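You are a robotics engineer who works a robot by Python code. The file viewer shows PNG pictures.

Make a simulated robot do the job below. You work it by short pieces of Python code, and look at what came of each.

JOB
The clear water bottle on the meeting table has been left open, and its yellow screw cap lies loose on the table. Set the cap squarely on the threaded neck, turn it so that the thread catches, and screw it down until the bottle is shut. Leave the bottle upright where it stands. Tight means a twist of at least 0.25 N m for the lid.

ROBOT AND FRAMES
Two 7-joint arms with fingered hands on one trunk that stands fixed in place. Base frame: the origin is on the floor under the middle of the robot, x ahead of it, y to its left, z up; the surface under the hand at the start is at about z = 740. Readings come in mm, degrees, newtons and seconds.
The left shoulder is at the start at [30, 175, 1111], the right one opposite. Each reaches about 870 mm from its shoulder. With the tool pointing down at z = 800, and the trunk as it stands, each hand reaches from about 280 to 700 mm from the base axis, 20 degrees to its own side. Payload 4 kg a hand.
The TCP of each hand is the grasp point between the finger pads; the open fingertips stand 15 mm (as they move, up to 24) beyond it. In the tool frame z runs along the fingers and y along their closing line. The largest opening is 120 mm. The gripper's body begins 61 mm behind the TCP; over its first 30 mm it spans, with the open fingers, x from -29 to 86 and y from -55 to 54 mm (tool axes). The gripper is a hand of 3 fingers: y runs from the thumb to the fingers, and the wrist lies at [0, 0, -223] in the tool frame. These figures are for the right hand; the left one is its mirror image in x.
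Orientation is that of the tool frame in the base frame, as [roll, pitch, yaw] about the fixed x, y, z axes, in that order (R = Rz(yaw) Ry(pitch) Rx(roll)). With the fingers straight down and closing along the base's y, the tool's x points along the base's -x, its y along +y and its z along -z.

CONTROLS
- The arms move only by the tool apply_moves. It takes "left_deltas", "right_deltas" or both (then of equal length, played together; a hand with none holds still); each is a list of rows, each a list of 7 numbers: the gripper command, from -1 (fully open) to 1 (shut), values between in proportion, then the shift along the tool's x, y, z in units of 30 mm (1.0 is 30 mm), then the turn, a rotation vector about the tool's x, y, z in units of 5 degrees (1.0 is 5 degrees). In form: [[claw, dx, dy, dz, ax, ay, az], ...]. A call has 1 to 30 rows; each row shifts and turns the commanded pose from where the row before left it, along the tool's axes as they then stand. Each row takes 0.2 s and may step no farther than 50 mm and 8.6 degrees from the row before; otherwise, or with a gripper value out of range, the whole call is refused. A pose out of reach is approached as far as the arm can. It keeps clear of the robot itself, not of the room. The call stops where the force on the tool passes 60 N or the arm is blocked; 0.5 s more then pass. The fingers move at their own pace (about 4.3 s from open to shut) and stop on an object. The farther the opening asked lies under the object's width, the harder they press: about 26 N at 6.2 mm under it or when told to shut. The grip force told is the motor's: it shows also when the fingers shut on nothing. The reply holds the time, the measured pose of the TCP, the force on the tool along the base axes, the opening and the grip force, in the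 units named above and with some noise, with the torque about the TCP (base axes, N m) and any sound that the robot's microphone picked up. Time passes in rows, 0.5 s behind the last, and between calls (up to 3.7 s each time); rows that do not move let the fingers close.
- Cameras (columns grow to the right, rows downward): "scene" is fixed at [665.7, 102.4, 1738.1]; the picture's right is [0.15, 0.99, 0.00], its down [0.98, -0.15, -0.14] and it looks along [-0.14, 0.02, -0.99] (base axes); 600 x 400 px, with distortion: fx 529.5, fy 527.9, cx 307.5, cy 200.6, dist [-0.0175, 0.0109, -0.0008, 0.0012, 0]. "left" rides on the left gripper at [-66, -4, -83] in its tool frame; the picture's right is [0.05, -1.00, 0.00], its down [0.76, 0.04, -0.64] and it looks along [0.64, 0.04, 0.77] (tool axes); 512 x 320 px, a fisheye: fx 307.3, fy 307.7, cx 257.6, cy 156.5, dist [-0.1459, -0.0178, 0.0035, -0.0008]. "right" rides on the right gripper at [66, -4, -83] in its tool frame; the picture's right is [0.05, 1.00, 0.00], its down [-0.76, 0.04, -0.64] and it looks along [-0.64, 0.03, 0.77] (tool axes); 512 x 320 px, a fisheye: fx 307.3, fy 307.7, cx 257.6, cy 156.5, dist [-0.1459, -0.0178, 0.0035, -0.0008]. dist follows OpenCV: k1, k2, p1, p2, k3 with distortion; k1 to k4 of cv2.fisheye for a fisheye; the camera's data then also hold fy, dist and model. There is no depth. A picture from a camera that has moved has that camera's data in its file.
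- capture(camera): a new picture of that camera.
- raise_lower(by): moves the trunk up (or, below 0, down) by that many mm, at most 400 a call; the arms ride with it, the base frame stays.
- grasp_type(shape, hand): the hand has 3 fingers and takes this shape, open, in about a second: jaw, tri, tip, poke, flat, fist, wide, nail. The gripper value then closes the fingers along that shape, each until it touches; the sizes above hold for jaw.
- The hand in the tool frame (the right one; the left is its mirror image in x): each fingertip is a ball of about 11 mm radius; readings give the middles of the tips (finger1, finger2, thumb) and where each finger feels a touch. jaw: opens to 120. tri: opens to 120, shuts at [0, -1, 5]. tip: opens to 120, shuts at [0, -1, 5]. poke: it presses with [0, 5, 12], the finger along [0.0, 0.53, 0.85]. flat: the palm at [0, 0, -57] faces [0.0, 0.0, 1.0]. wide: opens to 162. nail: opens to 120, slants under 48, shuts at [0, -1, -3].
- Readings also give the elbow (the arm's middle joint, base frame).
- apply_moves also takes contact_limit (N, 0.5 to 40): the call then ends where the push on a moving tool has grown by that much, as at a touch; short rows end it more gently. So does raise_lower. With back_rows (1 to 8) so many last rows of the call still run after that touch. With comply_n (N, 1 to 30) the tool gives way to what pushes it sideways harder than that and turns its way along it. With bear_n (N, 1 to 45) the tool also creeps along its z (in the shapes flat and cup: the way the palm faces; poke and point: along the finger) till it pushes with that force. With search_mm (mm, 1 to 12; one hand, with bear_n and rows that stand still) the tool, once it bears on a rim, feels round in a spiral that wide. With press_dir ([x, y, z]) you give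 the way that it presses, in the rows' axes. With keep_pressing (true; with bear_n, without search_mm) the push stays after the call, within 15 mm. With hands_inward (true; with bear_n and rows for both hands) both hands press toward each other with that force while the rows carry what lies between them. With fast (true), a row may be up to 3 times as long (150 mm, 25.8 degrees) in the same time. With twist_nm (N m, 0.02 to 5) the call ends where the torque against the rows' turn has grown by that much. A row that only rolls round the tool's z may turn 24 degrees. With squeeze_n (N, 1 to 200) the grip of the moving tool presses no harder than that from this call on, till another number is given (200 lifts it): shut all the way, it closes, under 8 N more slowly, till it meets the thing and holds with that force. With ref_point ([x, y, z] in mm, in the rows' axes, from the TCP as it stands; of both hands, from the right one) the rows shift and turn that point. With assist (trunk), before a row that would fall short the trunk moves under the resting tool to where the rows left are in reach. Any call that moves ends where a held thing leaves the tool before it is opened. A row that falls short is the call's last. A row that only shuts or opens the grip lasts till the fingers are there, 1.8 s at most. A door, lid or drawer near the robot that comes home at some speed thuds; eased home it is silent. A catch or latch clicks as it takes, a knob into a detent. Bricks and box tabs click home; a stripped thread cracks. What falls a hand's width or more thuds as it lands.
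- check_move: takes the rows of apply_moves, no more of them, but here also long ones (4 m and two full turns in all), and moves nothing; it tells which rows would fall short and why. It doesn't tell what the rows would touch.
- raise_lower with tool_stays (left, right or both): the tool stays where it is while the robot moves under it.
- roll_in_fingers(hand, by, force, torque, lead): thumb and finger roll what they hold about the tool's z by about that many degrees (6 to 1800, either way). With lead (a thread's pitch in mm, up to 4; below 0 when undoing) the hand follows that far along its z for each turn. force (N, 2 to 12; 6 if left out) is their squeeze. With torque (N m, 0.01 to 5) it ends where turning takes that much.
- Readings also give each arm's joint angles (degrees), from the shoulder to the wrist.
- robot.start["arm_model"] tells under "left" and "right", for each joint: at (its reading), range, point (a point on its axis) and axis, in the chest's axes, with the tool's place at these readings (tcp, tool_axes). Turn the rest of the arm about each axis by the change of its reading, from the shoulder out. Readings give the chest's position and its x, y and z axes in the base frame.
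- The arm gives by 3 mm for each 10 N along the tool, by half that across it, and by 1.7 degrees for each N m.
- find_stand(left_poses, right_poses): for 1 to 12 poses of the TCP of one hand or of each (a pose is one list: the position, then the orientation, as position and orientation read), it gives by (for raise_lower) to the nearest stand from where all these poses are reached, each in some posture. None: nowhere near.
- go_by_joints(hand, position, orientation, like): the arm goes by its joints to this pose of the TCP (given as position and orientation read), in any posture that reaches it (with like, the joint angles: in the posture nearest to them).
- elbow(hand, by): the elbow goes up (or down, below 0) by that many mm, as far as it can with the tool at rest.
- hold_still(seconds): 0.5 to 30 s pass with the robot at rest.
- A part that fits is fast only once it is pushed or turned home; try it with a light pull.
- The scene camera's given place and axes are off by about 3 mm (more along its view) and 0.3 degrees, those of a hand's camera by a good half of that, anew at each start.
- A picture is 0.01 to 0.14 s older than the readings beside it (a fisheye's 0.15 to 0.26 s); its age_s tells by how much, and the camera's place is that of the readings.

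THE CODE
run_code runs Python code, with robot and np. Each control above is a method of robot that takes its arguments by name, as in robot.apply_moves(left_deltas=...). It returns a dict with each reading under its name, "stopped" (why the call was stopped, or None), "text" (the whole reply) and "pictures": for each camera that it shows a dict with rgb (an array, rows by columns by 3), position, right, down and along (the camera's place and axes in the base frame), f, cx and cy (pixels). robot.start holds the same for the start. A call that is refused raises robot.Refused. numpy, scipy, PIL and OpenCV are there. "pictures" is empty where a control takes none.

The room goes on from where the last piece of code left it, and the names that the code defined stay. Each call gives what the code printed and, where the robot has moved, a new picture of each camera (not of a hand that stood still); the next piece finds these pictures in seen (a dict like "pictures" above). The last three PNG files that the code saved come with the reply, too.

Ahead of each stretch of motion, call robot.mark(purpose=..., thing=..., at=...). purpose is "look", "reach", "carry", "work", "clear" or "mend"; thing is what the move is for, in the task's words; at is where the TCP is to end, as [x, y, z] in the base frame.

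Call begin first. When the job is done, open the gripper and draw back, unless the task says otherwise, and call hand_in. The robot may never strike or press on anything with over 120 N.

Request:
begin()

```text
The code runs in /workdir/runs/start0.
time_s: 0.0
left_position: [500.1, 317.5, 1177.0]
left_orientation: [179.9, 0.0, 180.0]
left_ft_force: [-0.3, -0.2, -0.2]
left_torque: [0.01, 0.04, 0.0]
left_width: 120.1
left_gripper_force: 0.0
left_shape: jaw
left_fingertips: [[-14.4, 70.6, 5.4], [14.5, 71.8, 5.2], [0.1, -71.4, 3.3]]
left_joint angles: [-2.6, 23.2, -10.4, 68.6, -15.9, 86.2, 83.8]
left_elbow: [194.5, 273.1, 1385.6]
right_position: [474.8, -126.7, 1147.6]
right_orientation: [-180.0, -0.1, 179.9]
right_ft_force: [-0.1, 0.0, 0.1]
right_torque: [-0.03, 0.02, -0.01]
right_width: 119.9
right_gripper_force: 0.1
right_shape: jaw
right_fingertips: [[14.6, 70.2, 5.5], [-15.7, 70.0, 4.1], [0.1, -71.7, 2.9]]
right_joint angles: [-6.0, 23.4, 14.9, 86.0, -25.1, 79.7, -63.6]
right_elbow: [188.1, -250.7, 1394.8]
trunk travel left (down, up): [-173.0, 367.0]
chest position: [0.2, -0.6, 1111.0]
chest axes: [[1.0, -0.0004, -0.0004], [0.0004, 1.0, 0.0], [0.0004, 0.0, 1.0]]
at 0 s; pictures: scene, right, left
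```

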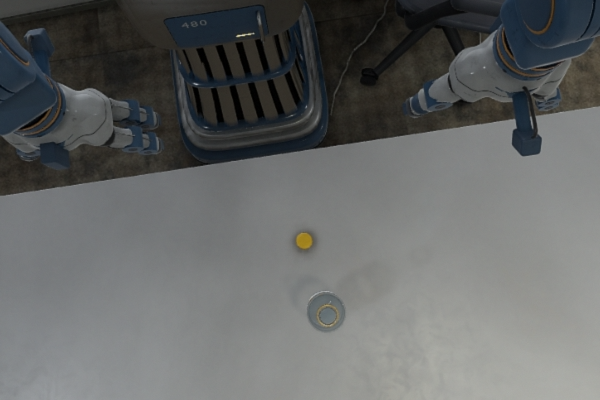

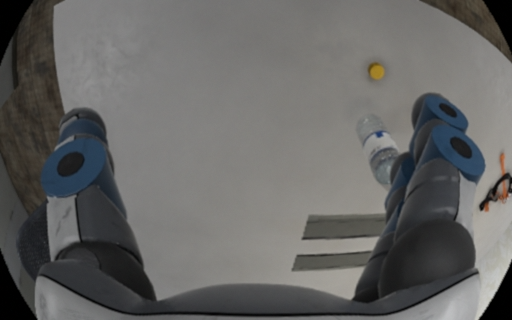

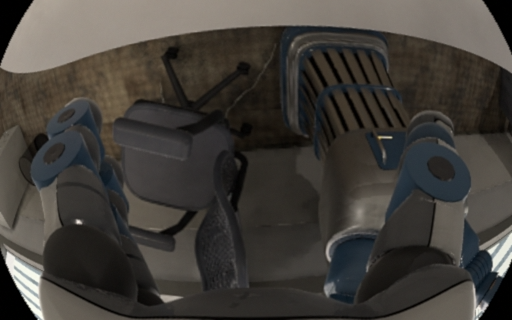

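```python
from PIL import Image
import cv2, json
S=robot.start
print(S.keys())
for k,p in S['pictures'].items():
    print(k,{a:(b if a!='rgb' else b.shape) for a,b in p.items()})
print(S['arm_model'])
def crop(p,box,name,s=6):
    im=Image.fromarray(np.asarray(p['rgb']).astype(np.uint8)).crop(box)
    im=im.resize((im.width*s,im.height*s),Image.BICUBIC); im.save(name)
crop(S['pictures']['scene'],(260,215,380,345),'a.png',8)
crop(S['pictures']['right'],(330,50,450,200),'b.png',7)
```

```text
dict_keys(['stopped', 'text', 'time_s', 'left_position', 'left_orientation', 'left_ft_force', 'left_torque', 'left_width', 'left_gripper_force', 'left_shape', 'left_fingertips', 'left_joint angles', 'left_elbow', 'right_position', 'right_orientation', 'right_ft_force', 'right_torque', 'right_width', 'right_gripper_force', 'right_shape', 'right_fingertips', 'right_joint angles', 'right_elbow', 'trunk travel left (down, up)', 'chest position', 'chest axes', 'pictures', 'arm_model'])
scene {'position': array([ 665.7,  102.4, 1738.1]), 'right': array([0.1535, 0.9882, 0.    ]), 'down': array([ 0.9788, -0.152 , -0.1371]), 'along': array([-0.1354,  0.021 , -0.9906]), 'f': 529.5, 'cx': 307.5, 'cy': 200.6, 'fy': 527.9, 'dist': array([-0.0175,  0.0109, -0.0008,  0.0012,  0.    ]), 'model': 'radial', 'age_s': 0.078, 'rgb': (400, 600, 3)}
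right {'position': array([ 408.8, -130.7, 1231.6]), 'right': array([-5.260e-02,  9.986e-01,  3.000e-04]), 'down': array([0.765 , 0.0401, 0.6427]), 'along': array([ 0.6418,  0.034 , -0.7661]), 'f': 307.3, 'cx': 257.6, 'cy': 156.5, 'fy': 307.7, 'dist': array([-0.1459, -0.0178,  0.0035, -0.0008]), 'model': 'fisheye', 'age_s': 0.189, 'rgb': (320, 512, 3)}
left {'position': array([ 567.4,  312.6, 1259.5]), 'right': array([-5.560e-02, -9.985e-01, -6.000e-04]), 'down': array([-0.7635,  0.0422,  0.6444]), 'along': array([-0.6434,  0.0363, -0.7647]), 'f': 307.3, 'cx': 257.6, 'cy': 156.5, 'fy': 307.7, 'dist': array([-0.1459, -0.0178,  0.0035, -0.0008]), 'model': 'fisheye', 'age_s': 0.247, 'rgb': (320, 512, 3)}
{'left': {'at': [-2.56, 23.17, -10.41, 68.62, -15.87, 86.19, 83.78], 'range': [[-129.0, 129.0], [-84.0, 118.0], [-147.0, 147.0], [2.0, 147.0], [-164.0, 164.0], [-115.0, 115.0], [-172.0, 172.0]], 'point': [[29.6, 120.1, -150.1], [29.6, 175.0, 0.2], [68.8, 204.8, 87.0], [193.1, 274.3, 274.9], [291.8, 295.0, 303.0], [499.1, 317.5, 289.2], [499.1, 317.5, 219.2]], 'axis': [[-0.0004, 0.3429, 0.9394], [0.0449, 0.9384, -0.3425], [-0.3928, -0.2987, -0.8698], [-0.1218, 0.9544, -0.2727], [-0.992, -0.1078, 0.0658], [-0.108, 0.9941, 0.0001], [-0.0006, -0.0001, 1.0]], 'slides': [False, False, False, False, False, False, False], 'tcp': [499.2, 317.5, 66.6], 'tool_axes': [[-1.0, 0.0004, -0.0005], [0.0004, 1.0, 0.0001], [0.0006, 0.0001, -1.0]]}, 'right': {'at': [-5.97, 23.36, 14.86, 86.0, -25.07, 79.68, -63.59], 'range': [[-129.0, 129.0], [-84.0, 118.0], [-147.0, 147.0], [2.0, 147.0], [-164.0, 164.0], [-115.0, 115.0], [-172.0, 172.0]], 'point': [[29.6, -120.2, -150.1], [29.6, -175.0, 0.2], [68.9, -202.6, 87.7], [191.5, -250.4, 283.3], [290.1, -218.5, 297.8], [474.3, -127.1, 260.5], [474.3, -127.1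, 190.5]], 'axis': [[0.0004, 0.3429, -0.9394], [-0.1042, 0.9343, 0.341], [0.394, -0.2761, 0.8767], [-0.3349, 0.8452, 0.4166], [0.8813, 0.4374, -0.1788], [-0.4446, 0.8957, -0.0003], [0.0004, -0.0001, -1.0]], 'slides': [False, False, False, False, False, False, False], 'tcp': [474.3, -127.2, 37.9], 'tool_axes': [[-1.0, 0.0003, -0.0004], [0.0003, 1.0, -0.0001], [0.0004, -0.0001, -1.0]]}}
at 0 s; pictures: a.png, b.png
```

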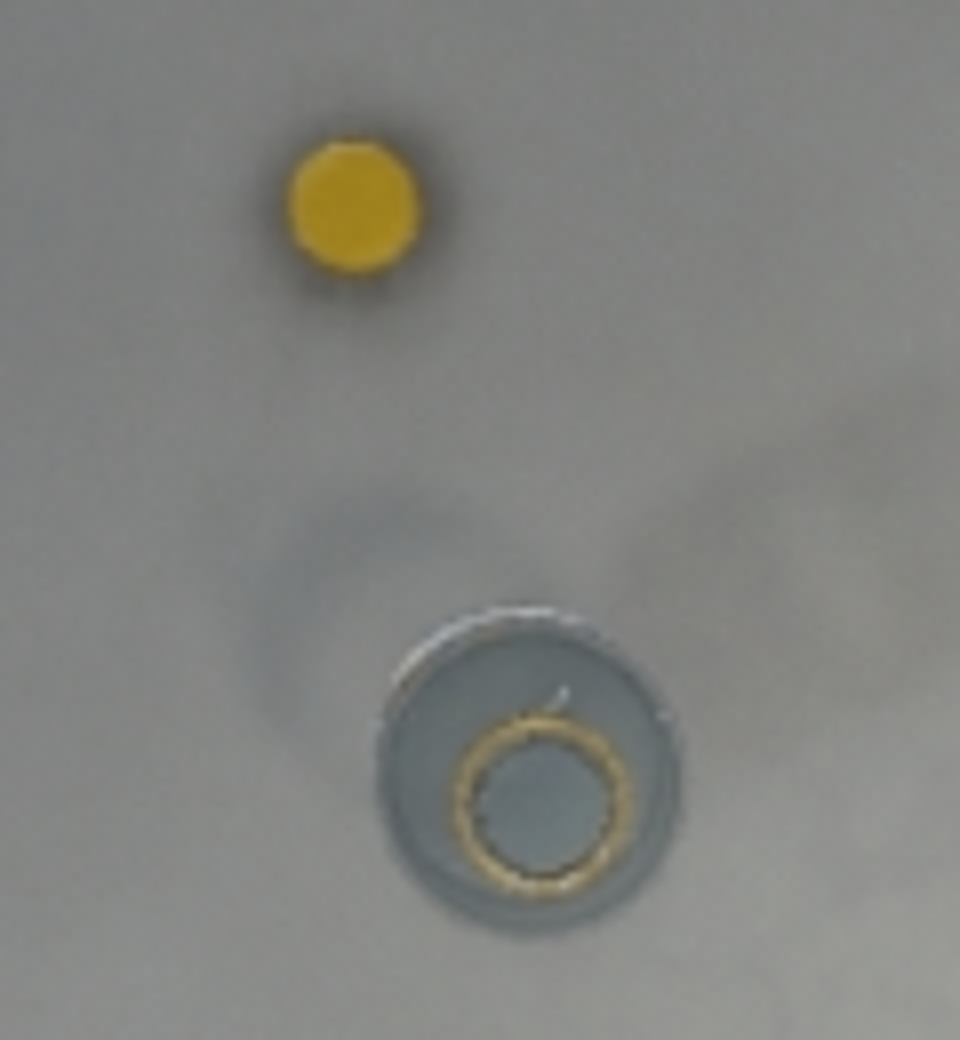

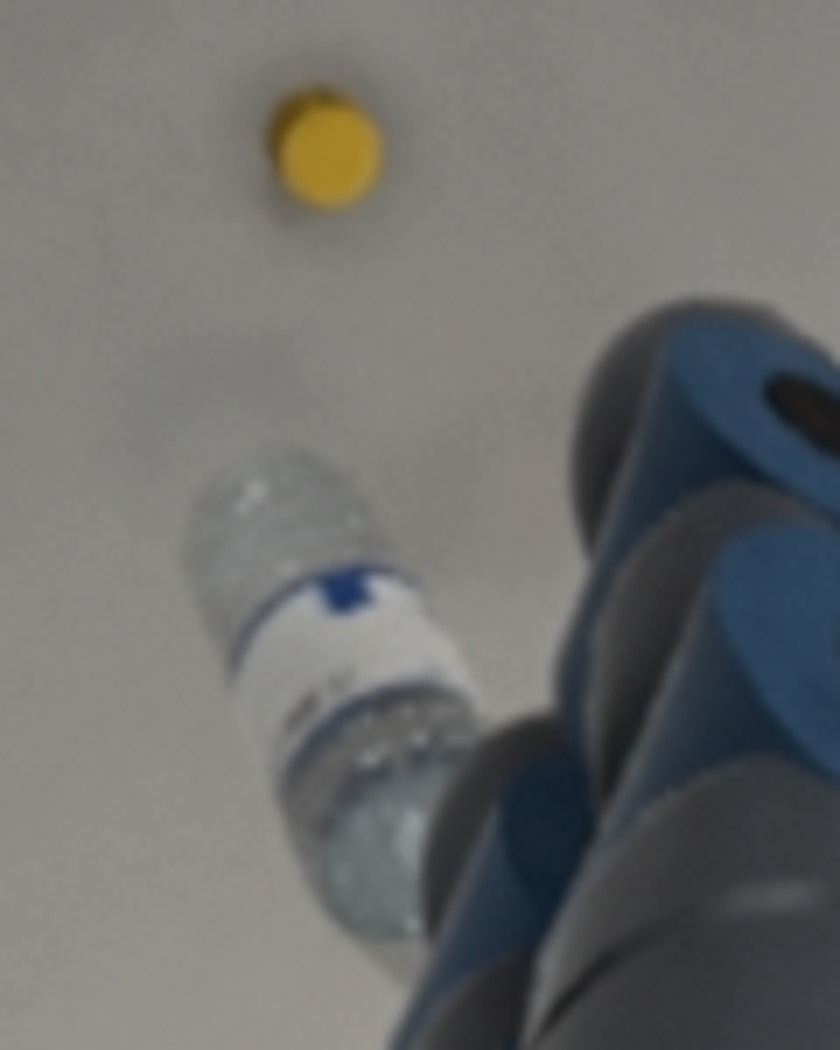

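```python
from scipy.spatial.transform import Rotation as Rot
from scipy.optimize import least_squares
def KM(p): return np.array([[p['f'],0,p['cx']],[0,p['fy'],p['cy']],[0,0,1.]])
def RM(p):
    M=np.array([p['right'],p['down'],p['along']],float); u,s,vt=np.linalg.svd(M); return u@vt
def ray(p,uv):
    uv=np.array(uv,float).reshape(-1,1,2)
    if p['model']=='fisheye': n=cv2.fisheye.undistortPoints(uv,KM(p),np.array(p['dist'],float))
    else: n=cv2.undistortPoints(uv,KM(p),np.array(p['dist'],float))
    n=n.reshape(-1,2); d=np.c_[n,np.ones(len(n))]@RM(p); d/=np.linalg.norm(d,axis=1)[:,None]
    return d
def proj(p,P):
    Q=(np.array(P,float).reshape(-1,3)-p['position'])@RM(p).T
    if p['model']=='fisheye':
        r=np.hypot(Q[:,0],Q[:,1]); th=np.arctan2(r,Q[:,2]); k=p['dist']
        td=th*(1+k[0]*th**2+k[1]*th**4+k[2]*th**6+k[3]*th**8)
        return np.c_[p['f']*td*Q[:,0]/r+p['cx'],p['fy']*td*Q[:,1]/r+p['cy']]
    return cv2.projectPoints(Q,np.zeros(3),np.zeros(3),KM(p),np.array(p['dist'],float))[0].reshape(-1,2)
def onz(p,uv,z):
    d=ray(p,uv); return p['position']+d*((z-p['position'][2])/d[:,2])[:,None]
def tri(lst):
    A=np.zeros((3,3));b=np.zeros(3)
    for p,uv in lst:
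        d=ray(p,uv)[0];M=np.eye(3)-np.outer(d,d);A+=M;b+=M@p['position']
    X=np.linalg.solve(A,b)
    return X,[np.round(proj(p,X)[0]-uv,2) for p,uv in lst]
def avg(cam,n=6):
    ps=[robot.capture(camera=cam)['pictures'][cam] for i in range(n)]
    p=dict(ps[0]); p['rgb']=np.mean([np.asarray(q['rgb'],float) for q in ps],0)
    for k in ['position','right','down','along']: p[k]=np.mean([q[k] for q in ps],0)
    return p
sc0=avg('scene',8); r0=avg('right',8)
def ymask(p):
    a=np.asarray(p['rgb'],float); return (a[...,0]+a[...,1])/2-a[...,2]
def cen(p,box,th=50):
    y=ymask(p)[box[1]:box[3],box[0]:box[2]]; w=np.clip(y/np.percentile(y[y>th],70),0,1); w[y<12]=0
    vv,uu=np.mgrid[box[1]:box[3],box[0]:box[2]]
    return np.array([(w*uu).sum(),(w*vv).sum()])/w.sum(), 2*np.sqrt(w.sum()/np.pi)
c1,d1=cen(sc0,(285,222,325,260)); c2,d2=cen(r0,(360,55,395,88))
print(c1,d1,c2,d2)
print(tri([(sc0,c1),(r0,c2)]))
print(tri([(sc0,c1),(r0,(330+331/7-.5,50+156/7-.5))]))
print(onz(sc0,c1,755), d1/529*985)
n1=(260+542/8-.5,215+806/8-.5)
for z in (900,920,940,960,980): print(z,onz(sc0,n1,z),184/8/529*(1738-z))
b1=(260+529/8-.5,215+775/8-.5)
for z in (740,800,850,880): print(z,onz(sc0,b1,z),305/8/529*(1738-z))
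crop(sc0,(260,215,380,345),'a.png',8)
crop(r0,(330,50,450,200),'b.png',7)
crop(r0,(0,0,512,320),'c.png',2)
```

```text
[303.80816385 240.48714508] 16.156190103386255 [376.16242081  70.88987691] 15.669088089402894
(array([603.13679942, 104.84508582, 733.30567695]), [array([-0.09,  0.12]), array([ 0.11, -0.07])])
(array([603.35965997, 104.84278851, 736.99625005]), [array([-0.08,  0.12]), array([ 0.11, -0.07])])
[[604.28525004 104.98664885 755.        ]] 30.082887054509378
900 [[733.98573637 122.77239809 900.        ]] 36.43478260869565
920 [[732.35619965 122.28624135 920.        ]] 35.565217391304344
940 [[730.72666293 121.80008461 940.        ]] 34.69565217391304
960 [[729.09712621 121.31392787 960.        ]] 33.826086956521735
980 [[727.46758948 120.82777114 980.        ]] 32.95652173913044
740 [[739.58373155 124.81115788 740.        ]] 71.9258034026465
800 [[735.14226888 123.46392867 800.        ]] 67.601606805293
850 [[731.44104999 122.34123767 850.        ]] 63.99810964083175
880 [[729.22031865 121.66762306 880.        ]] 61.836011342155004
at 0 s; pictures: a.png, b.png, c.png
```

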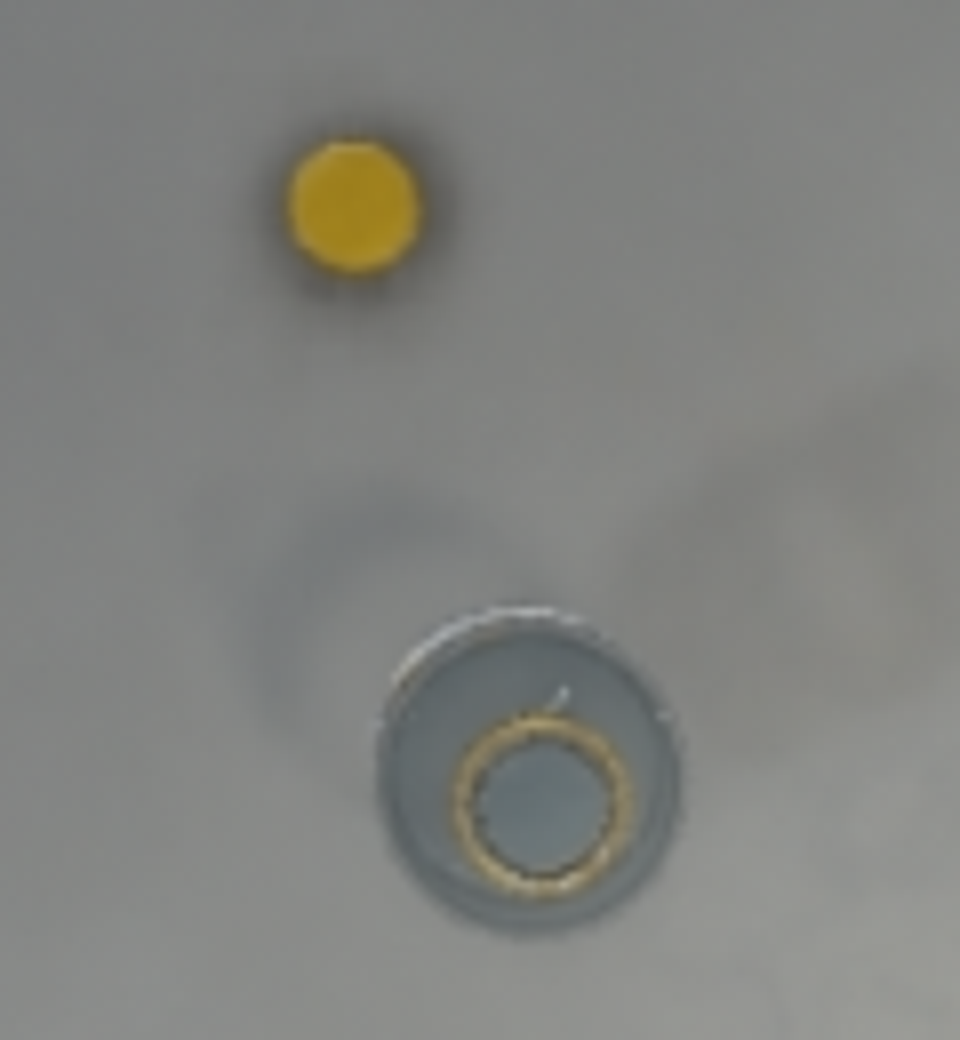

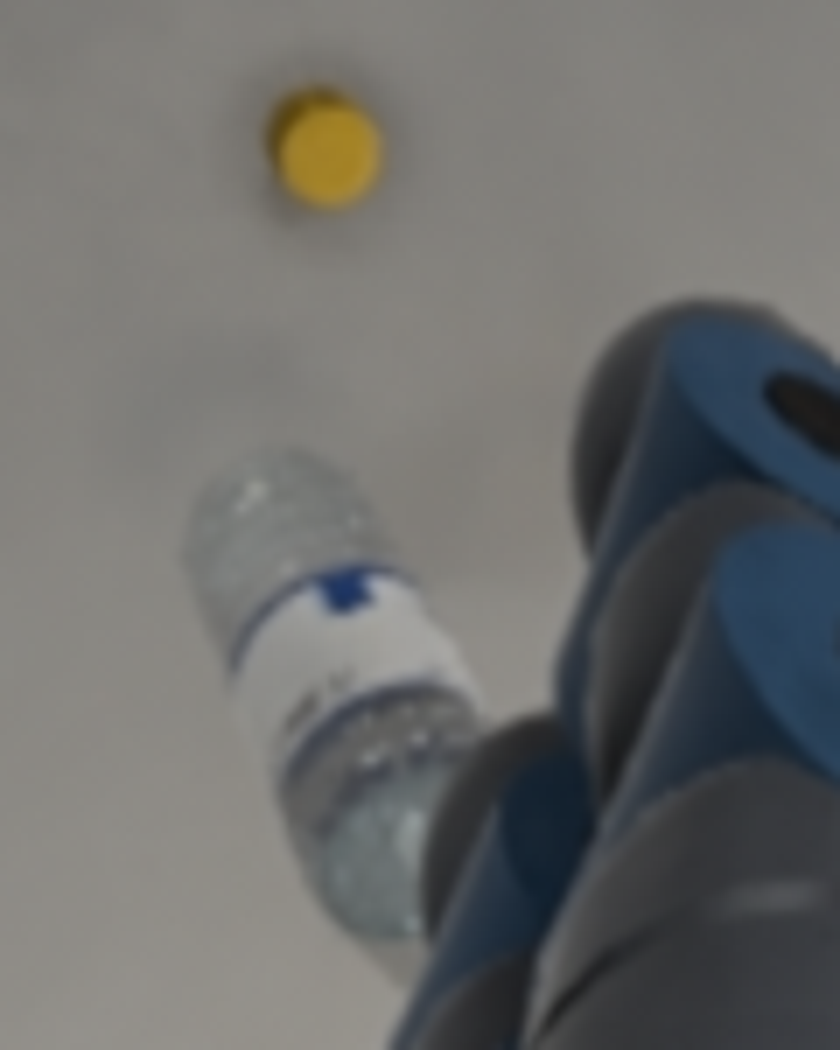

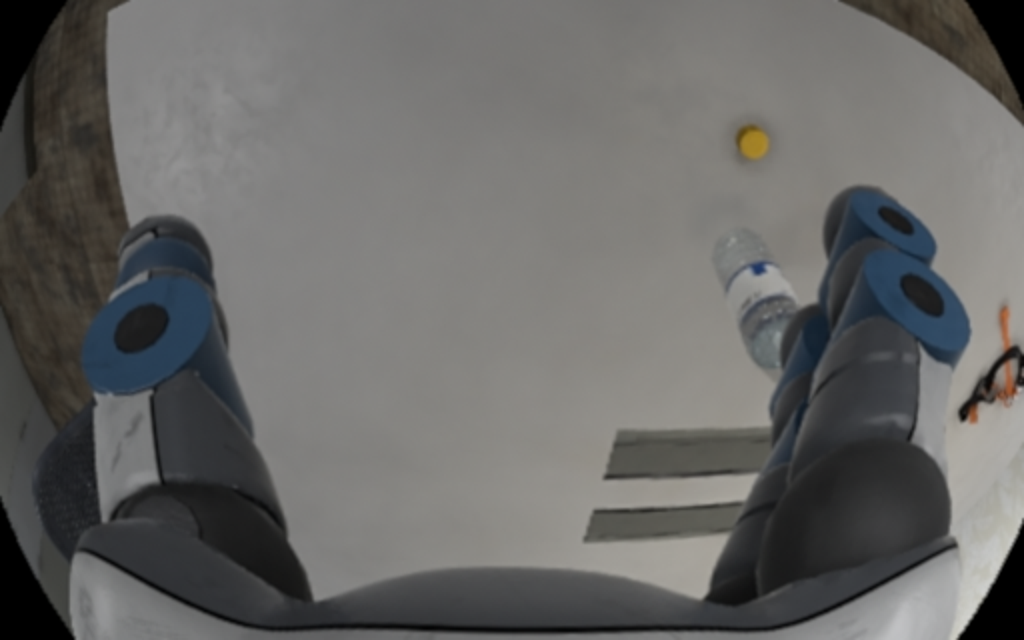

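```python
from PIL import ImageDraw
def circ(c,r,n=72):
    t=np.linspace(0,2*np.pi,n); return np.c_[c[0]+r*np.cos(t),c[1]+r*np.sin(t),np.full(n,c[2])]
def over(p,box,name,curves,s=6):
    im=Image.fromarray(np.clip(np.asarray(p['rgb']),0,255).astype(np.uint8)).crop(box)
    im=im.resize((im.width*s,im.height*s),Image.BICUBIC); d=ImageDraw.Draw(im)
    for P,col in curves:
        uv=(proj(p,P)-box[:2]+.5)*s; d.line([tuple(x) for x in uv],fill=col,width=1)
    im.save(name)
over(r0,(330,50,450,220),'b.png',[(circ((730,122,z),32),c) for z,c in ((730,'red'),(800,'green'),(850,'blue'),(900,'red'))]+[(circ((730,122,945),15),'yellow')],6)
for x in (730,700,680,670,660,650,640):
    y=122
    print(x, robot.find_stand(left_poses=[[x,y,950,180,0,-100]])['text'], '|', robot.find_stand(right_poses=[[x,y,950,180,0,180]])['text'])
AM=S['arm_model']
def fk(h,q,chest=np.array([0,0,1111.])):
    m=AM[h]; Rt=np.eye(3); tt=np.zeros(3); pts=[]
    for i in range(7):
        a=np.array(m['axis'][i]);a/=np.linalg.norm(a);p=np.array(m['point'][i])
        pts.append(Rt@p+tt+chest)
        Ri=Rot.from_rotvec(a*np.radians(q[i]-m['at'][i])).as_matrix()
        tt=Rt@(p-Ri@p)+tt; Rt=Rt@Ri
    return Rt@np.array(m['tcp'])+tt+chest, Rt@np.array(m['tool_axes']).T, np.array(pts)
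def ik(h,P,R,q0):
    rg=np.array(AM[h]['range'])
    def f(q):
        p,r,_=fk(h,q); return np.r_[p-P,200*Rot.from_matrix(r@R.T).as_rotvec(),0.02*(q-q0)]
    s=least_squares(f,np.clip(q0,rg[:,0]+.1,rg[:,1]-.1),bounds=(rg[:,0],rg[:,1])); return s.x,np.linalg.norm(s.fun[:6])
for q4 in (2,8,14,20,30,40):
    q=list(AM['left']['at']);q[3]=q4;pts=fk('left',q)[2];print(q4,np.linalg.norm(pts[5]-pts[1]))
```

```text
730 by: None | by: None
700 by: None | by: None
680 by: None | by: None
670 by: None | by: None
660 by: None | by: None
650 by: None | by: None
640 by: None | by: None
2 641.2287754780566
8 643.5326671451038
14 644.0754303855961
20 642.8555705644
30 636.9168483704464
40 626.138691200303
at 0 s; pictures: scene, b.png
```

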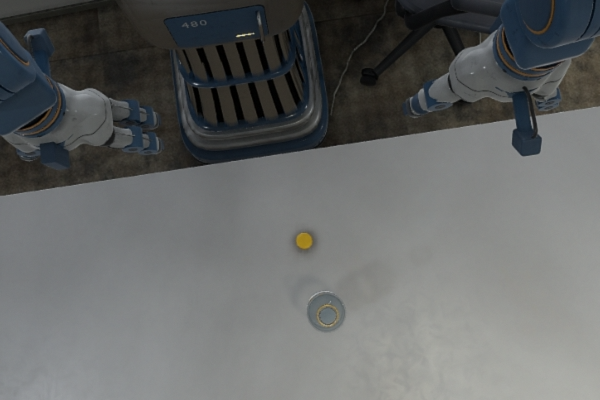

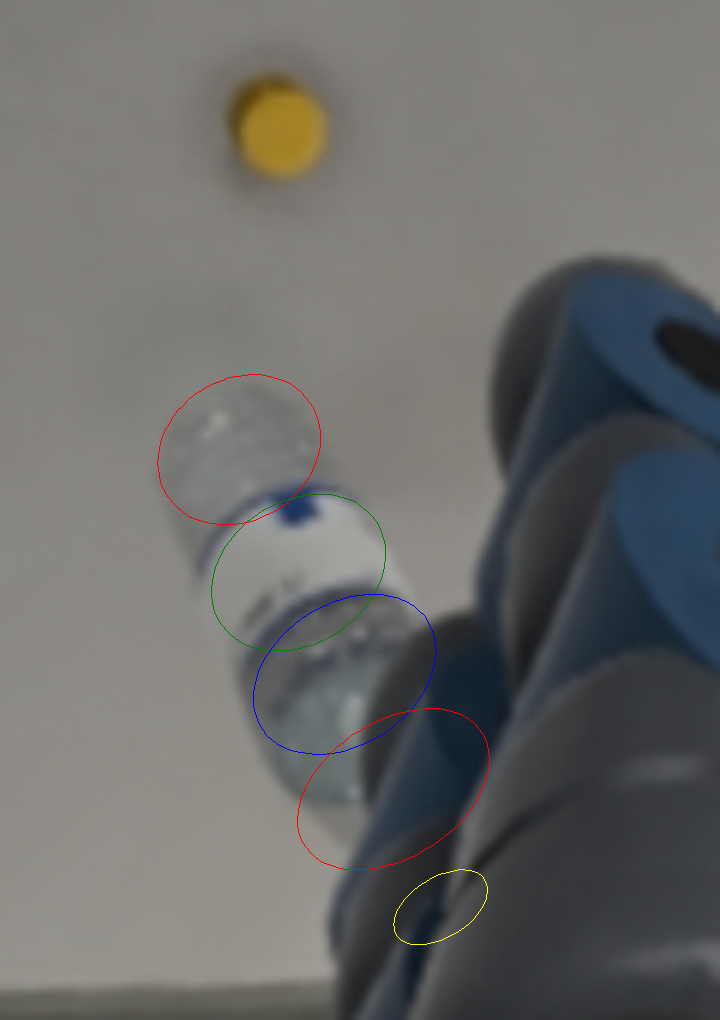

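```python
for x in (660,640,630,620,610,600,580,550):
    print(x,[robot.find_stand(left_poses=[[x,130,950,180,0,yw]])['text'] for yw in (-100,180,90,0)])
print([robot.find_stand(left_poses=[[604,105,750,180,0,yw]])['text'] for yw in (-100,180,90,0)])
def RO(o): return Rot.from_euler('xyz',o,degrees=True).as_matrix()
def OR(R): return Rot.from_matrix(R).as_euler('xyz',degrees=True)
def row(P0,R0,P1,R1,g):
    return [float(g)]+list(map(float,R0.T@(np.array(P1)-P0)/30))+list(map(float,np.degrees(Rot.from_matrix(R0.T@R1).as_rotvec())/5))
PL=np.array(S['left_position']);RL=RO(S['left_orientation'])
for x in (730,680,660,650,640,620):
    print(x,robot.check_move(left_deltas=[row(PL,RL,[x,125,950],RO([180,0,180]),-1)])['text'])
```

```text
660 ['by: None', 'by: None', 'by: None', 'by: None']
640 ['by: None', 'by: None', 'by: None', 'by: None']
630 ['by: 0.0', 'by: 0.0', 'by: 0.0', 'by: 0.0']
620 ['by: 0.0', 'by: 0.0', 'by: 0.0', 'by: 0.0']
610 ['by: 0.0', 'by: 0.0', 'by: 0.0', 'by: 0.0']
600 ['by: 0.0', 'by: 0.0', 'by: 0.0', 'by: 0.0']
580 ['by: 0.0', 'by: 0.0', 'by: 0.0', 'by: 0.0']
550 ['by: 0.0', 'by: 0.0', 'by: 0.0', 'by: 0.0']
['by: -100.0', 'by: -100.0', 'by: -100.0', 'by: -100.0']
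730 left hand would fall short: row 1 (row 1: the arm is stretched; short by 115.0 mm and 0.0 degrees; no clear posture reaches the last pose from here; it does with the tool turned by [0.0, -30.0, 0.0] degrees about the base axes; with assist the robot looks for a place from which the rows are in reach)
left fingertips at the last pose, as now bent (base frame): [[745.0, 196.0, 946.0], [715.0, 196.0, 946.0], [729.0, 53.0, 948.0]]
680 left hand would fall short: row 1 (row 1: the arm is stretched; short by 22.0 mm and 0.0 degrees; no clear posture reaches the last pose from here; it does with the tool turned by [0.0, -15.0, 0.0] degrees about the base axes; with assist the robot looks for a place from which the rows are in reach)
left fingertips at the last pose, as now bent (base frame): [[695.0, 196.0, 946.0], [665.0, 196.0, 946.0], [679.0, 53.0, 948.0]]
660 every row is in reach
left fingertips at the last pose, as now bent (base frame): [[675.0, 196.0, 946.0], [645.0, 196.0, 946.0], [659.0, 53.0, 948.0]]
650 every row is in reach
left fingertips at the last pose, as now bent (base frame): [[665.0, 196.0, 946.0], [635.0, 196.0, 946.0], [649.0, 53.0, 948.0]]
640 every row is in reach
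left fingertips at the last pose, as now bent (base frame): [[655.0, 196.0, 946.0], [625.0, 196.0, 946.0], [639.0, 53.0, 948.0]]
620 every row is in reach
left fingertips at the last pose, as now bent (base frame): [[635.0, 196.0, 946.0], [605.0, 196.0, 946.0], [619.0, 53.0, 948.0]]
at 0 s; pictures: scene
```

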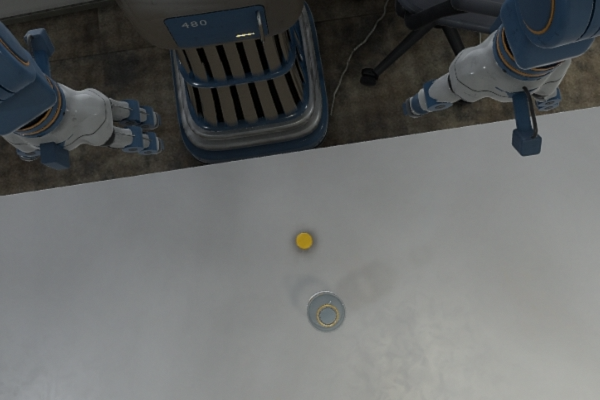

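```python
from scipy.spatial.transform import Slerp
from scipy.interpolate import CubicSpline
PR=np.array(S['right_position']);RR=RO(S['right_orientation'])
def side(a,up=True,pitch=0):
    a=np.radians(a);p=np.radians(pitch);z=np.array([np.cos(a)*np.cos(p),np.sin(a)*np.cos(p),-np.sin(p)]);y=np.array([np.sin(a),-np.cos(a),0])*(1 if up else -1)
    return np.c_[np.cross(y,z),y,z]
def path(P0,R0,wps,g,n=None,vmax=28,amax=7.0,ease=True):
    Ps=[np.array(P0,float)]+[np.array(w[0],float) for w in wps];Rs=[R0]+[w[1] for w in wps]
    c=[0]
    for i in range(1,len(Ps)):
        c.append(c[-1]+max(np.linalg.norm(Ps[i]-Ps[i-1])/vmax,np.degrees(Rot.from_matrix(Rs[i-1].T@Rs[i]).magnitude())/amax,1e-3))
    c=np.array(c)
    if n is None: n=int(np.ceil(c[-1]))+(2 if ease else 0)
    w=np.ones(n)
    if ease and n>=4: w[0]=w[-1]=.35; w[1]=w[-2]=.75
    s=np.cumsum(w)/w.sum()*c[-1]; s[-1]=c[-1]
    cs=CubicSpline(c,np.array(Ps),bc_type='natural'); sl=Slerp(c,Rot.from_matrix(np.array(Rs)))
    rows=[];Pp,Rp=Ps[0],R0
    for k,t in enumerate(s):
        Pn=cs(t);Rn=sl(t).as_matrix(); rows.append(row(Pp,Rp,Pn,Rn,g));Pp,Rp=Pn,Rn
    return rows
for a in (25,40,55):
  for up in (True,False):
    R=side(a,up); P=np.array([732,122,830.])
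    rows=path(PR,RR,[(P-110*R[:,2]+[0,0,70],R),(P,R)],-1,n=30)
    q=np.array(AM['right']['at'],float);Pp,Rp=PR.copy(),RR.copy()
    for r in rows:
        Pp=Pp+Rp@np.array(r[1:4])*30;Rp=Rp@Rot.from_rotvec(np.radians(5*np.array(r[4:]))).as_matrix();q,e=ik('right',Pp,Rp,q)
    print(a,up,np.degrees(Rot.from_matrix(RR.T@R).magnitude()).round(),q.round(),round(e,1),fk('right',q)[2][3].round(),robot.check_move(right_deltas=rows)['text'])
for yw in (-100,-110,-120,-130):
    R=RO([180,0,yw]);rows=path(PL,RL,[([600,110,850],R),([604,105,745],R)],-1,n=24)
    q=np.array(AM['left']['at'],float);Pp,Rp=PL.copy(),RL.copy()
    for r in rows:
        Pp=Pp+Rp@np.array(r[1:4])*30;Rp=Rp@Rot.from_rotvec(np.radians(5*np.array(r[4:]))).as_matrix();q,e=ik('left',Pp,Rp,q)
    print(yw,q.round(),round(e,1),ik('left',[640,125,950],R,q)[0].round(),robot.check_move(left_deltas=rows)['text'])
```

```text
25 True 162.0 [ 17. 118.  71.  51. -62. -29.  38.] 0.0 [ 315. -167.  937.] every row is in reach
right fingertips at the last pose, as now bent (base frame): [[767.0, 60.0, 847.0], [767.0, 60.0, 817.0], [704.0, 188.0, 831.0]]
25 False 93.0 [  20.  118.   87.   49. -164.    1.  -52.] 57.0 [ 317. -183.  940.] every row is in reach
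right fingertips at the last pose, as now bent (base frame): [[707.0, 187.0, 817.0], [707.0, 187.0, 847.0], [765.0, 57.0, 832.0]]
40 True 152.0 [ 12. 107.  46.  44.  95.  30. -93.] 0.0 [ 339. -171.  983.] every row is in reach
right fingertips at the last pose, as now bent (base frame): [[781.0, 71.0, 846.0], [781.0, 71.0, 816.0], [688.0, 179.0, 831.0]]
40 False 97.0 [-14. 101. -21.  44. -29. -54. -70.] 0.0 [ 343.  -82. 1041.] every row is in reach
right fingertips at the last pose, as now bent (base frame): [[691.0, 179.0, 817.0], [691.0, 179.0, 847.0], [781.0, 69.0, 832.0]]
55 True 142.0 [  3. 113.  37.  13.  58.  45. -42.] 4.6 [ 326. -115.  967.] right hand would fall short: row 30 (row 30: the arm is stretched; short by 7.0 mm and 0.0 degrees; the last pose is in reach with the trunk moved by -50.0 mm; with assist the robot looks for a place from which the rows are in reach)
right fingertips at the last pose, as now bent (base frame): [[793.0, 86.0, 847.0], [793.0, 86.0, 817.0], [675.0, 166.0, 832.0]]
55 False 102.0 [   1.  112.   22.   13. -105.  -46.  -43.] 4.5 [ 326. -115.  967.] right hand would fall short: row 30 (row 30: the arm is stretched; short by 7.0 mm and 0.0 degrees; the last pose is in reach with the trunk moved by -50.0 mm; with assist the robot looks for a place from which the rows are in reach)
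right fingertips at the last pose, as now bent (base frame): [[677.0, 166.0, 816.0], [677.0, 166.0, 846.0], [793.0, 83.0, 831.0]]
-100 [-14.  81. -27.  57.  10.  47. 172.] 0.0 [-17.  66. -30.  47.   7.  71. 172.] every row is in reach
left fingertips at the last pose, as now bent (base frame): [[536.0, 132.0, 741.0], [531.0, 102.0, 741.0], [674.0, 92.0, 743.0]]
-110 [-11.  80. -20.  57.  -1.  46. 167.] 0.0 [-14.  65. -21.  47.  -1.  71. 165.] every row is in reach
left fingertips at the last pose, as now bent (base frame): [[542.0, 143.0, 741.0], [532.0, 115.0, 741.0], [671.0, 80.0, 743.0]]
-120 [-10.  79. -18.  57.  -3.  46. 158.] 0.0 [-13.  65. -19.  47.  -3.  71. 156.] every row is in reach
left fingertips at the last pose, as now bent (base frame): [[550.0, 153.0, 741.0], [535.0, 127.0, 741.0], [666.0, 68.0, 743.0]]
-130 [ -9.  79. -17.  57.  -5.  46. 150.] 0.0 [-13.  64. -17.  47.  -5.  71. 147.] every row is in reach
left fingertips at the last pose, as now bent (base frame): [[559.0, 161.0, 741.0], [540.0, 138.0, 741.0], [659.0, 58.0, 743.0]]
at 0 s; pictures: scene
```

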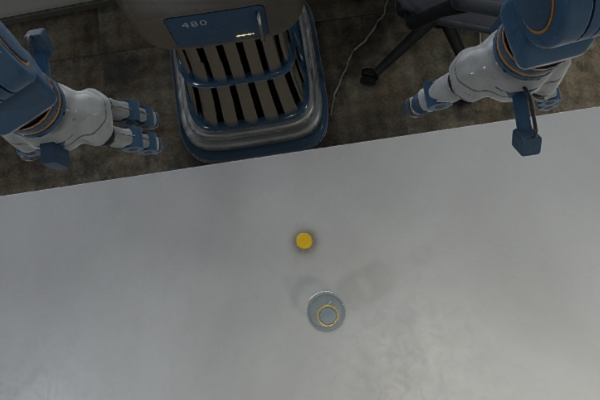

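```python
def show(r):
    print(r['text'])
def G(w): return 1-2*w/120
RLc=RO([180,0,-115]); PL1=np.array([602,109,815.])
RR1=side(40,True,30); PR1=np.array([585,-105,990.])
L=path(PL,RL,[(PL1,RLc)],G(50),n=22); Rr=path(PR,RR,[(PR1,RR1)],-1,n=22)
print(max(np.linalg.norm(r[4:])*5 for r in Rr))
c=robot.check_move(left_deltas=L,right_deltas=Rr);print(c['text'])
if 'every row' in c['text']:
    robot.mark(purpose='reach',thing='yellow screw cap',at=list(PL1))
    r=robot.apply_moves(left_deltas=L,right_deltas=Rr);show(r)
```

```text
7.1999044100072815
every row is in reach
left fingertips at the last pose, as now bent (base frame): [[544.0, 152.0, 811.0], [531.0, 125.0, 811.0], [667.0, 78.0, 813.0]]
right fingertips at the last pose, as now bent (base frame): [[639.0, -151.0, 1002.0], [628.0, -161.0, 976.0], [541.0, -48.0, 990.0]]
time_s: 5.0
left_position: [602.9, 108.2, 816.0]
left_orientation: [179.8, -0.1, -115.1]
left_ft_force: [0.6, 0.5, -0.4]
left_torque: [0.03, 0.03, 0.06]
left_width: 49.5
left_gripper_force: 0.1
left_shape: jaw
left_fingertips: [[-14.8, 35.4, 4.3], [15.2, 34.7, 4.5], [-0.5, -37.2, 3.5]]
left_joint angles: [-14.0, 70.2, -20.3, 63.8, -1.1, 49.8, 162.1]
left_elbow: [345.9, 139.4, 1209.5]
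right_position: [586.5, -106.3, 992.0]
right_orientation: [179.5, -60.2, 40.4]
right_ft_force: [0.0, 0.5, -0.5]
right_torque: [0.02, 0.02, -0.02]
right_width: 119.9
right_gripper_force: 0.1
right_shape: jaw
right_fingertips: [[14.6, 70.2, 5.5], [-15.7, 70.0, 4.1], [0.1, -71.7, 2.9]]
right_joint angles: [54.6, 57.9, 65.0, 113.7, 60.6, -15.9, -47.1]
right_elbow: [222.1, -437.3, 1189.3]
left joints allow a turn about the tool's z of: [360.0, -30.0]
right joints allow a turn about the tool's z of: [260.0, -280.0]
trunk travel left (down, up): [-173.0, 367.0]
chest position: [0.3, -0.5, 1111.3]
chest axes: [[1.0, -0.0002, -0.0004], [0.0002, 1.0, -0.0001], [0.0004, 0.0001, 1.0]]
at 5 s; pictures: scene, right, left
```

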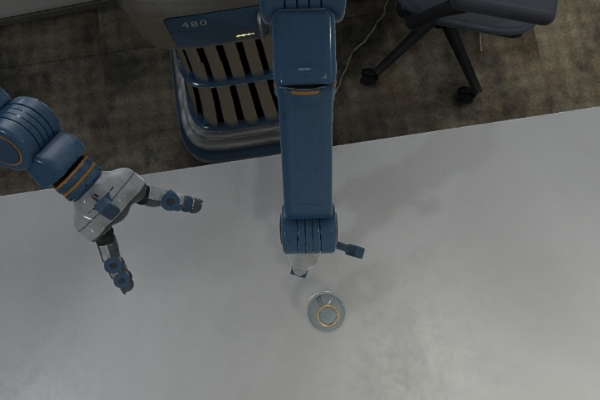

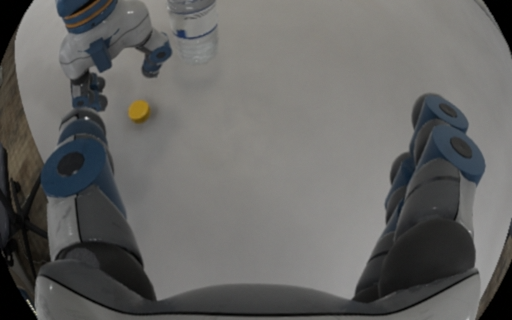

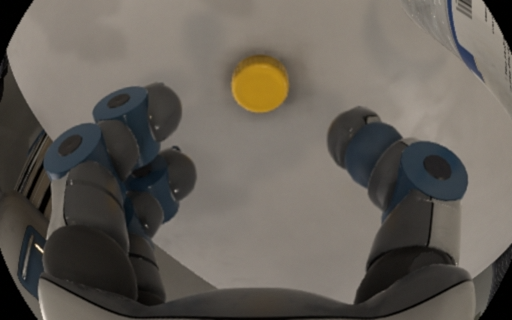

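```python
l1=avg('left',8); r1=avg('right',8); sc1=avg('scene',4)
crop(l1,(210,35,310,135),'a.png',10)
crop(r1,(50,0,240,140),'b.png',6)
from scipy.ndimage import map_coordinates
from scipy.spatial import ConvexHull
def outline(p,c,rmax,n=60):
    a=np.asarray(p['rgb'],float); y=(a[...,0]+a[...,1])/2-a[...,2]
    out=[]
    for t in np.linspace(0,2*np.pi,n,endpoint=False):
        rr=np.arange(0,rmax,.1);v=map_coordinates(y,[c[1]+rr*np.sin(t),c[0]+rr*np.cos(t)],order=1)
        bg=v[-1]; i=np.where(v>bg+25)[0][-1]; ins=v[max(i-20,0)]; th=(bg+ins)/2
        j=np.where(v>th)[0][-1]; out.append([c[0]+rr[j]*np.cos(t),c[1]+rr[j]*np.sin(t)])
    return np.array(out)
def hull_d(uv,pts):
    e=ConvexHull(uv).equations; return (pts@e[:,:2].T+e[:,2]).max(1)
obs=[(l1,outline(l1,(260,84),38),1),(r1,outline(r1,(139,111),17),.5),(r0,outline(r0,c2,13),.5),(sc0,outline(sc0,c1,13),.4)]
def res(x):
    o=[]
    for k,(p,pts,w) in enumerate(obs):
        M=np.r_[circ(x[:3],x[3]),circ(x[:3]-[0,0,x[4]],x[3])]
        off=x[5+2*k:7+2*k]
        o+=list(hull_d(proj(p,M)+off,pts)/.3/4)+list(off/[3.,2.,1.5,3.][k])
    return o
s=least_squares(res,np.r_[604,105,740,15,12,np.zeros(8)]);print(s.x.round(2),np.sqrt(np.diag(np.linalg.inv(s.jac.T@s.jac)))[:5].round(2))
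capfit=s.x.copy()
over(l1,(210,35,310,135),'c.png',[(circ(s.x[:3],s.x[3]),'red'),(circ(s.x[:3]-[0,0,s.x[4]],s.x[3]),'blue')],8)
```

```text
[ 5.9966e+02  1.0023e+02  7.5373e+02  1.5390e+01  1.0920e+01  7.0000e-01
 -1.0000e-01 -8.0000e-02  5.0000e-01 -1.0900e+00 -1.4300e+00  2.8400e+00
  1.7900e+00] [1.25 1.33 1.88 0.19 0.86]
at 5 s; pictures: a.png, b.png, c.png
```

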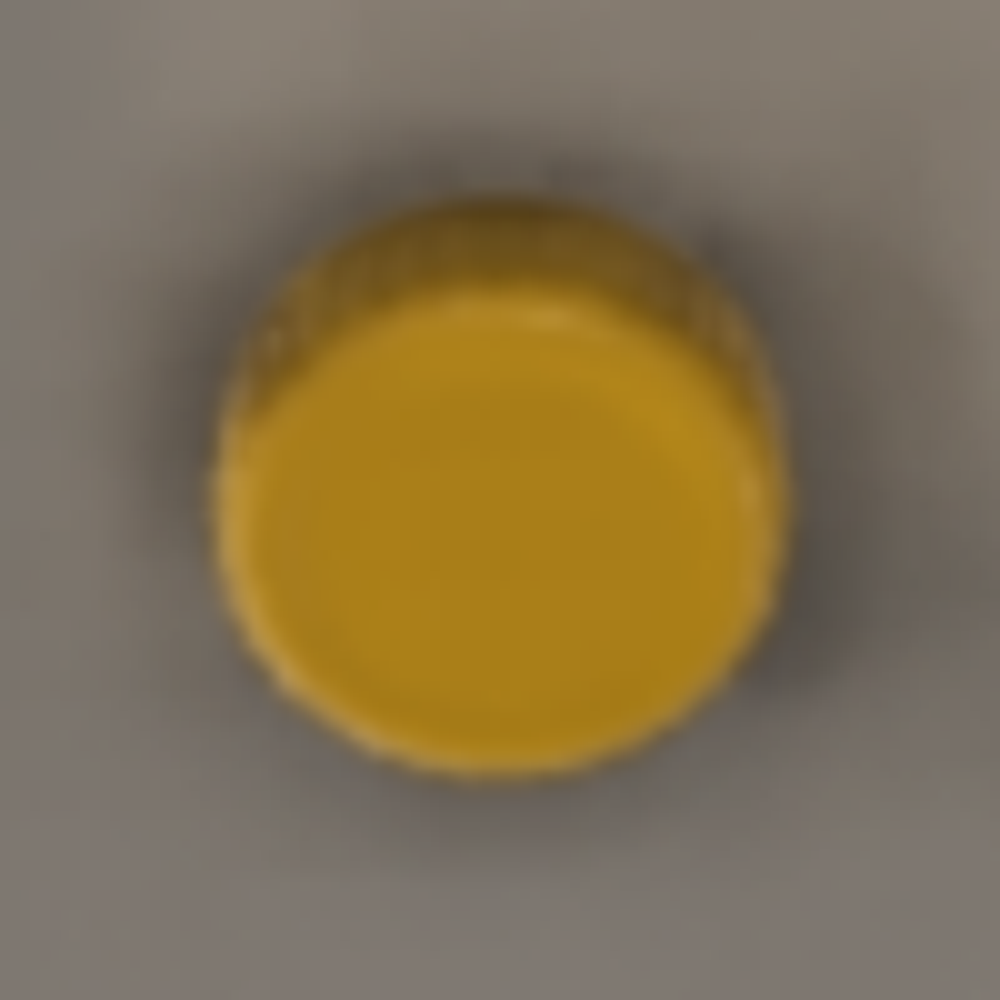

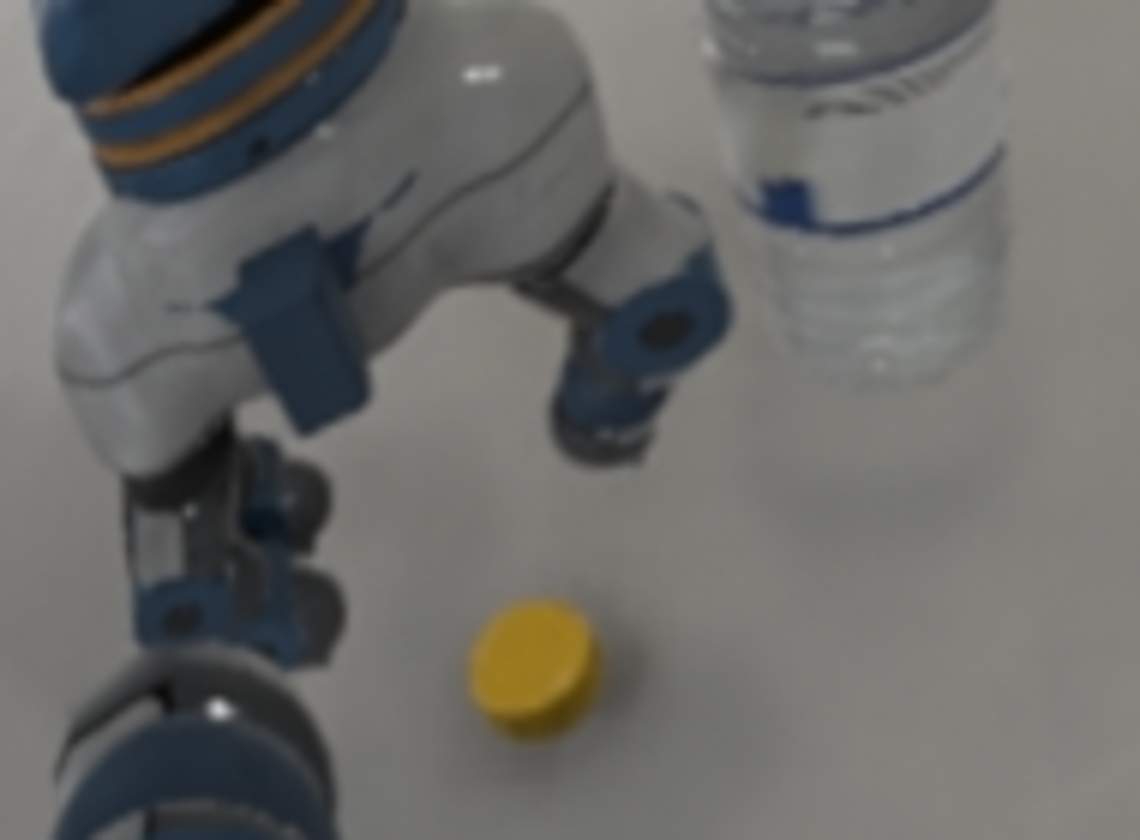

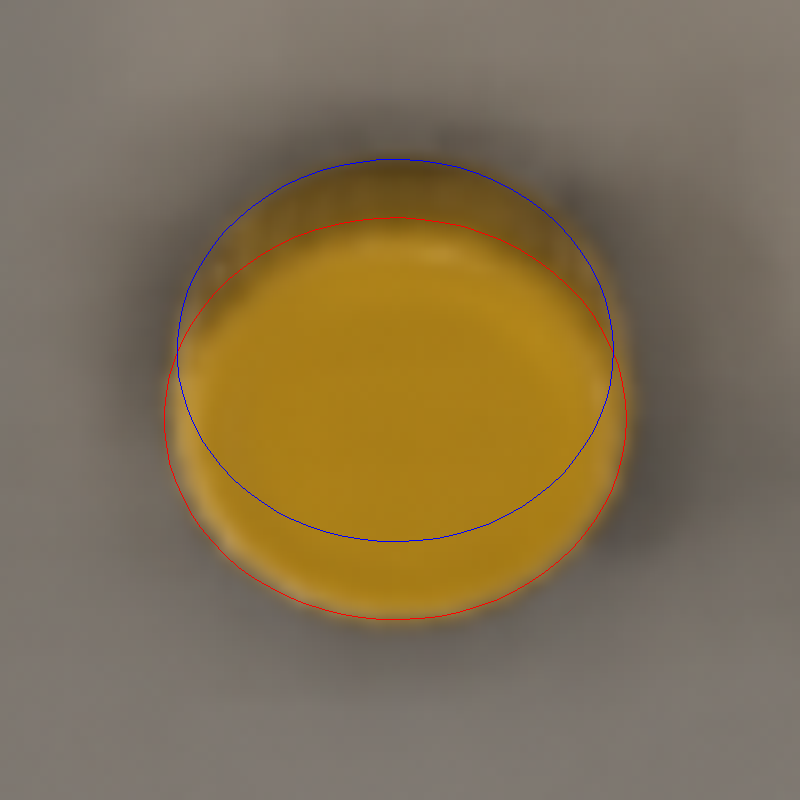

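```python
def pose(h,n=6):
    ps=[robot.capture(camera=h) for i in range(n)]
    P=np.mean([p[h+'_position'] for p in ps],0); R=Rot.from_matrix(np.array([RO(p[h+'_orientation']) for p in ps])).mean().as_matrix()
    return P,R
P,R=pose('left',10);print(P,OR(R))
PL2=np.array([599.8,100.3,772.])
robot.mark(purpose='reach',thing='yellow screw cap',at=[599.8,100.3,756])
r=robot.apply_moves(left_deltas=path(P,R,[(PL2,RLc)],G(42),n=4));show(r)
l2=avg('left',8);P,R=pose('left',10);print(P,OR(R))
cc=proj(l2,capfit[:3]-[0,0,5])[0]
obs.append((l2,outline(l2,cc,50),1))
def res(x):
    o=[]
    for k,(p,pts,w) in enumerate(obs):
        M=np.r_[circ(x[:3],x[3]-1.2),circ(x[:3]-[0,0,1.2],x[3]),circ(x[:3]-[0,0,x[4]],x[3])]
        kk=k%4; off=x[5+2*kk:7+2*kk]
        o+=list(hull_d(proj(p,M)+off,pts)/.3/4)+list(off/[3.,2.,1.5,3.][kk])
    return o
s=least_squares(res,capfit,loss='soft_l1');print(s.x.round(2))
over(l2,(100,40,420,220),'c.png',[(circ(s.x[:3],s.x[3]-1.2),'red'),(circ(s.x[:3]-[0,0,s.x[4]],s.x[3]),'blue')],4)
```

```text
Traceback (most recent call last):
  File "code8", line 6, in <module>
    P,R=pose('left',10);print(P,OR(R))
        ~~~~^^^^^^^^^^^
  File "code8", line 4, in pose
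    P=np.mean([p[h+'_position'] for p in ps],0); R=Rot.from_matrix(np.array([RO(p[h+'_orientation']) for p in ps])).mean().as_matrix()
               ~^^^^^^^^^^^^^^^
KeyError: 'left_position'
at 5 s; pictures: none, as the robot has not moved
```

```python
for i in range(4):
    c=robot.capture(camera='left');print(c.keys(),c['text'],c['pictures']['left']['position'],c['pictures']['left']['along'])
print(r['pictures'].keys())
for rr,pp in ((S,S['pictures']),(r,r['pictures'] or seen)):
  for h in ('left','right'):
    P=np.array(rr[h+'_position']);R=RO(rr[h+'_orientation']);p=pp[h]
    print(h,(R.T@(p['position']-P)).round(2),(RM(p)@R).round(3).tolist())
```

```text
dict_keys(['stopped', 'text', 'taken', 'pictures']) taken [634.7 166.4 898.8] [-0.3061 -0.5683 -0.7638]
dict_keys(['stopped', 'text', 'taken', 'pictures']) taken [634.7 166.4 898.8] [-0.3061 -0.5683 -0.7638]
dict_keys(['stopped', 'text', 'taken', 'pictures']) taken [634.7 166.4 898.8] [-0.3061 -0.5683 -0.7638]
dict_keys(['stopped', 'text', 'taken', 'pictures']) taken [634.7 166.4 898.8] [-0.3061 -0.5683 -0.7638]
dict_keys([])
left [-67.3   -4.76 -82.51] [[0.056, -0.998, -0.001], [0.764, 0.043, -0.644], [0.643, 0.035, 0.765]]
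right [ 66.14  -4.12 -83.88] [[0.054, 0.999, -0.0], [-0.764, 0.041, -0.644], [-0.643, 0.035, 0.765]]
left [-66.05  -3.82 -82.93] [[0.052, -0.999, -0.0], [0.764, 0.04, -0.644], [0.643, 0.033, 0.765]]
right [ 64.15  -2.8  -82.79] [[0.054, 0.999, -0.002], [-0.763, 0.04, -0.645], [-0.644, 0.036, 0.764]]
at 5 s; pictures: none, as the robot has not moved
```

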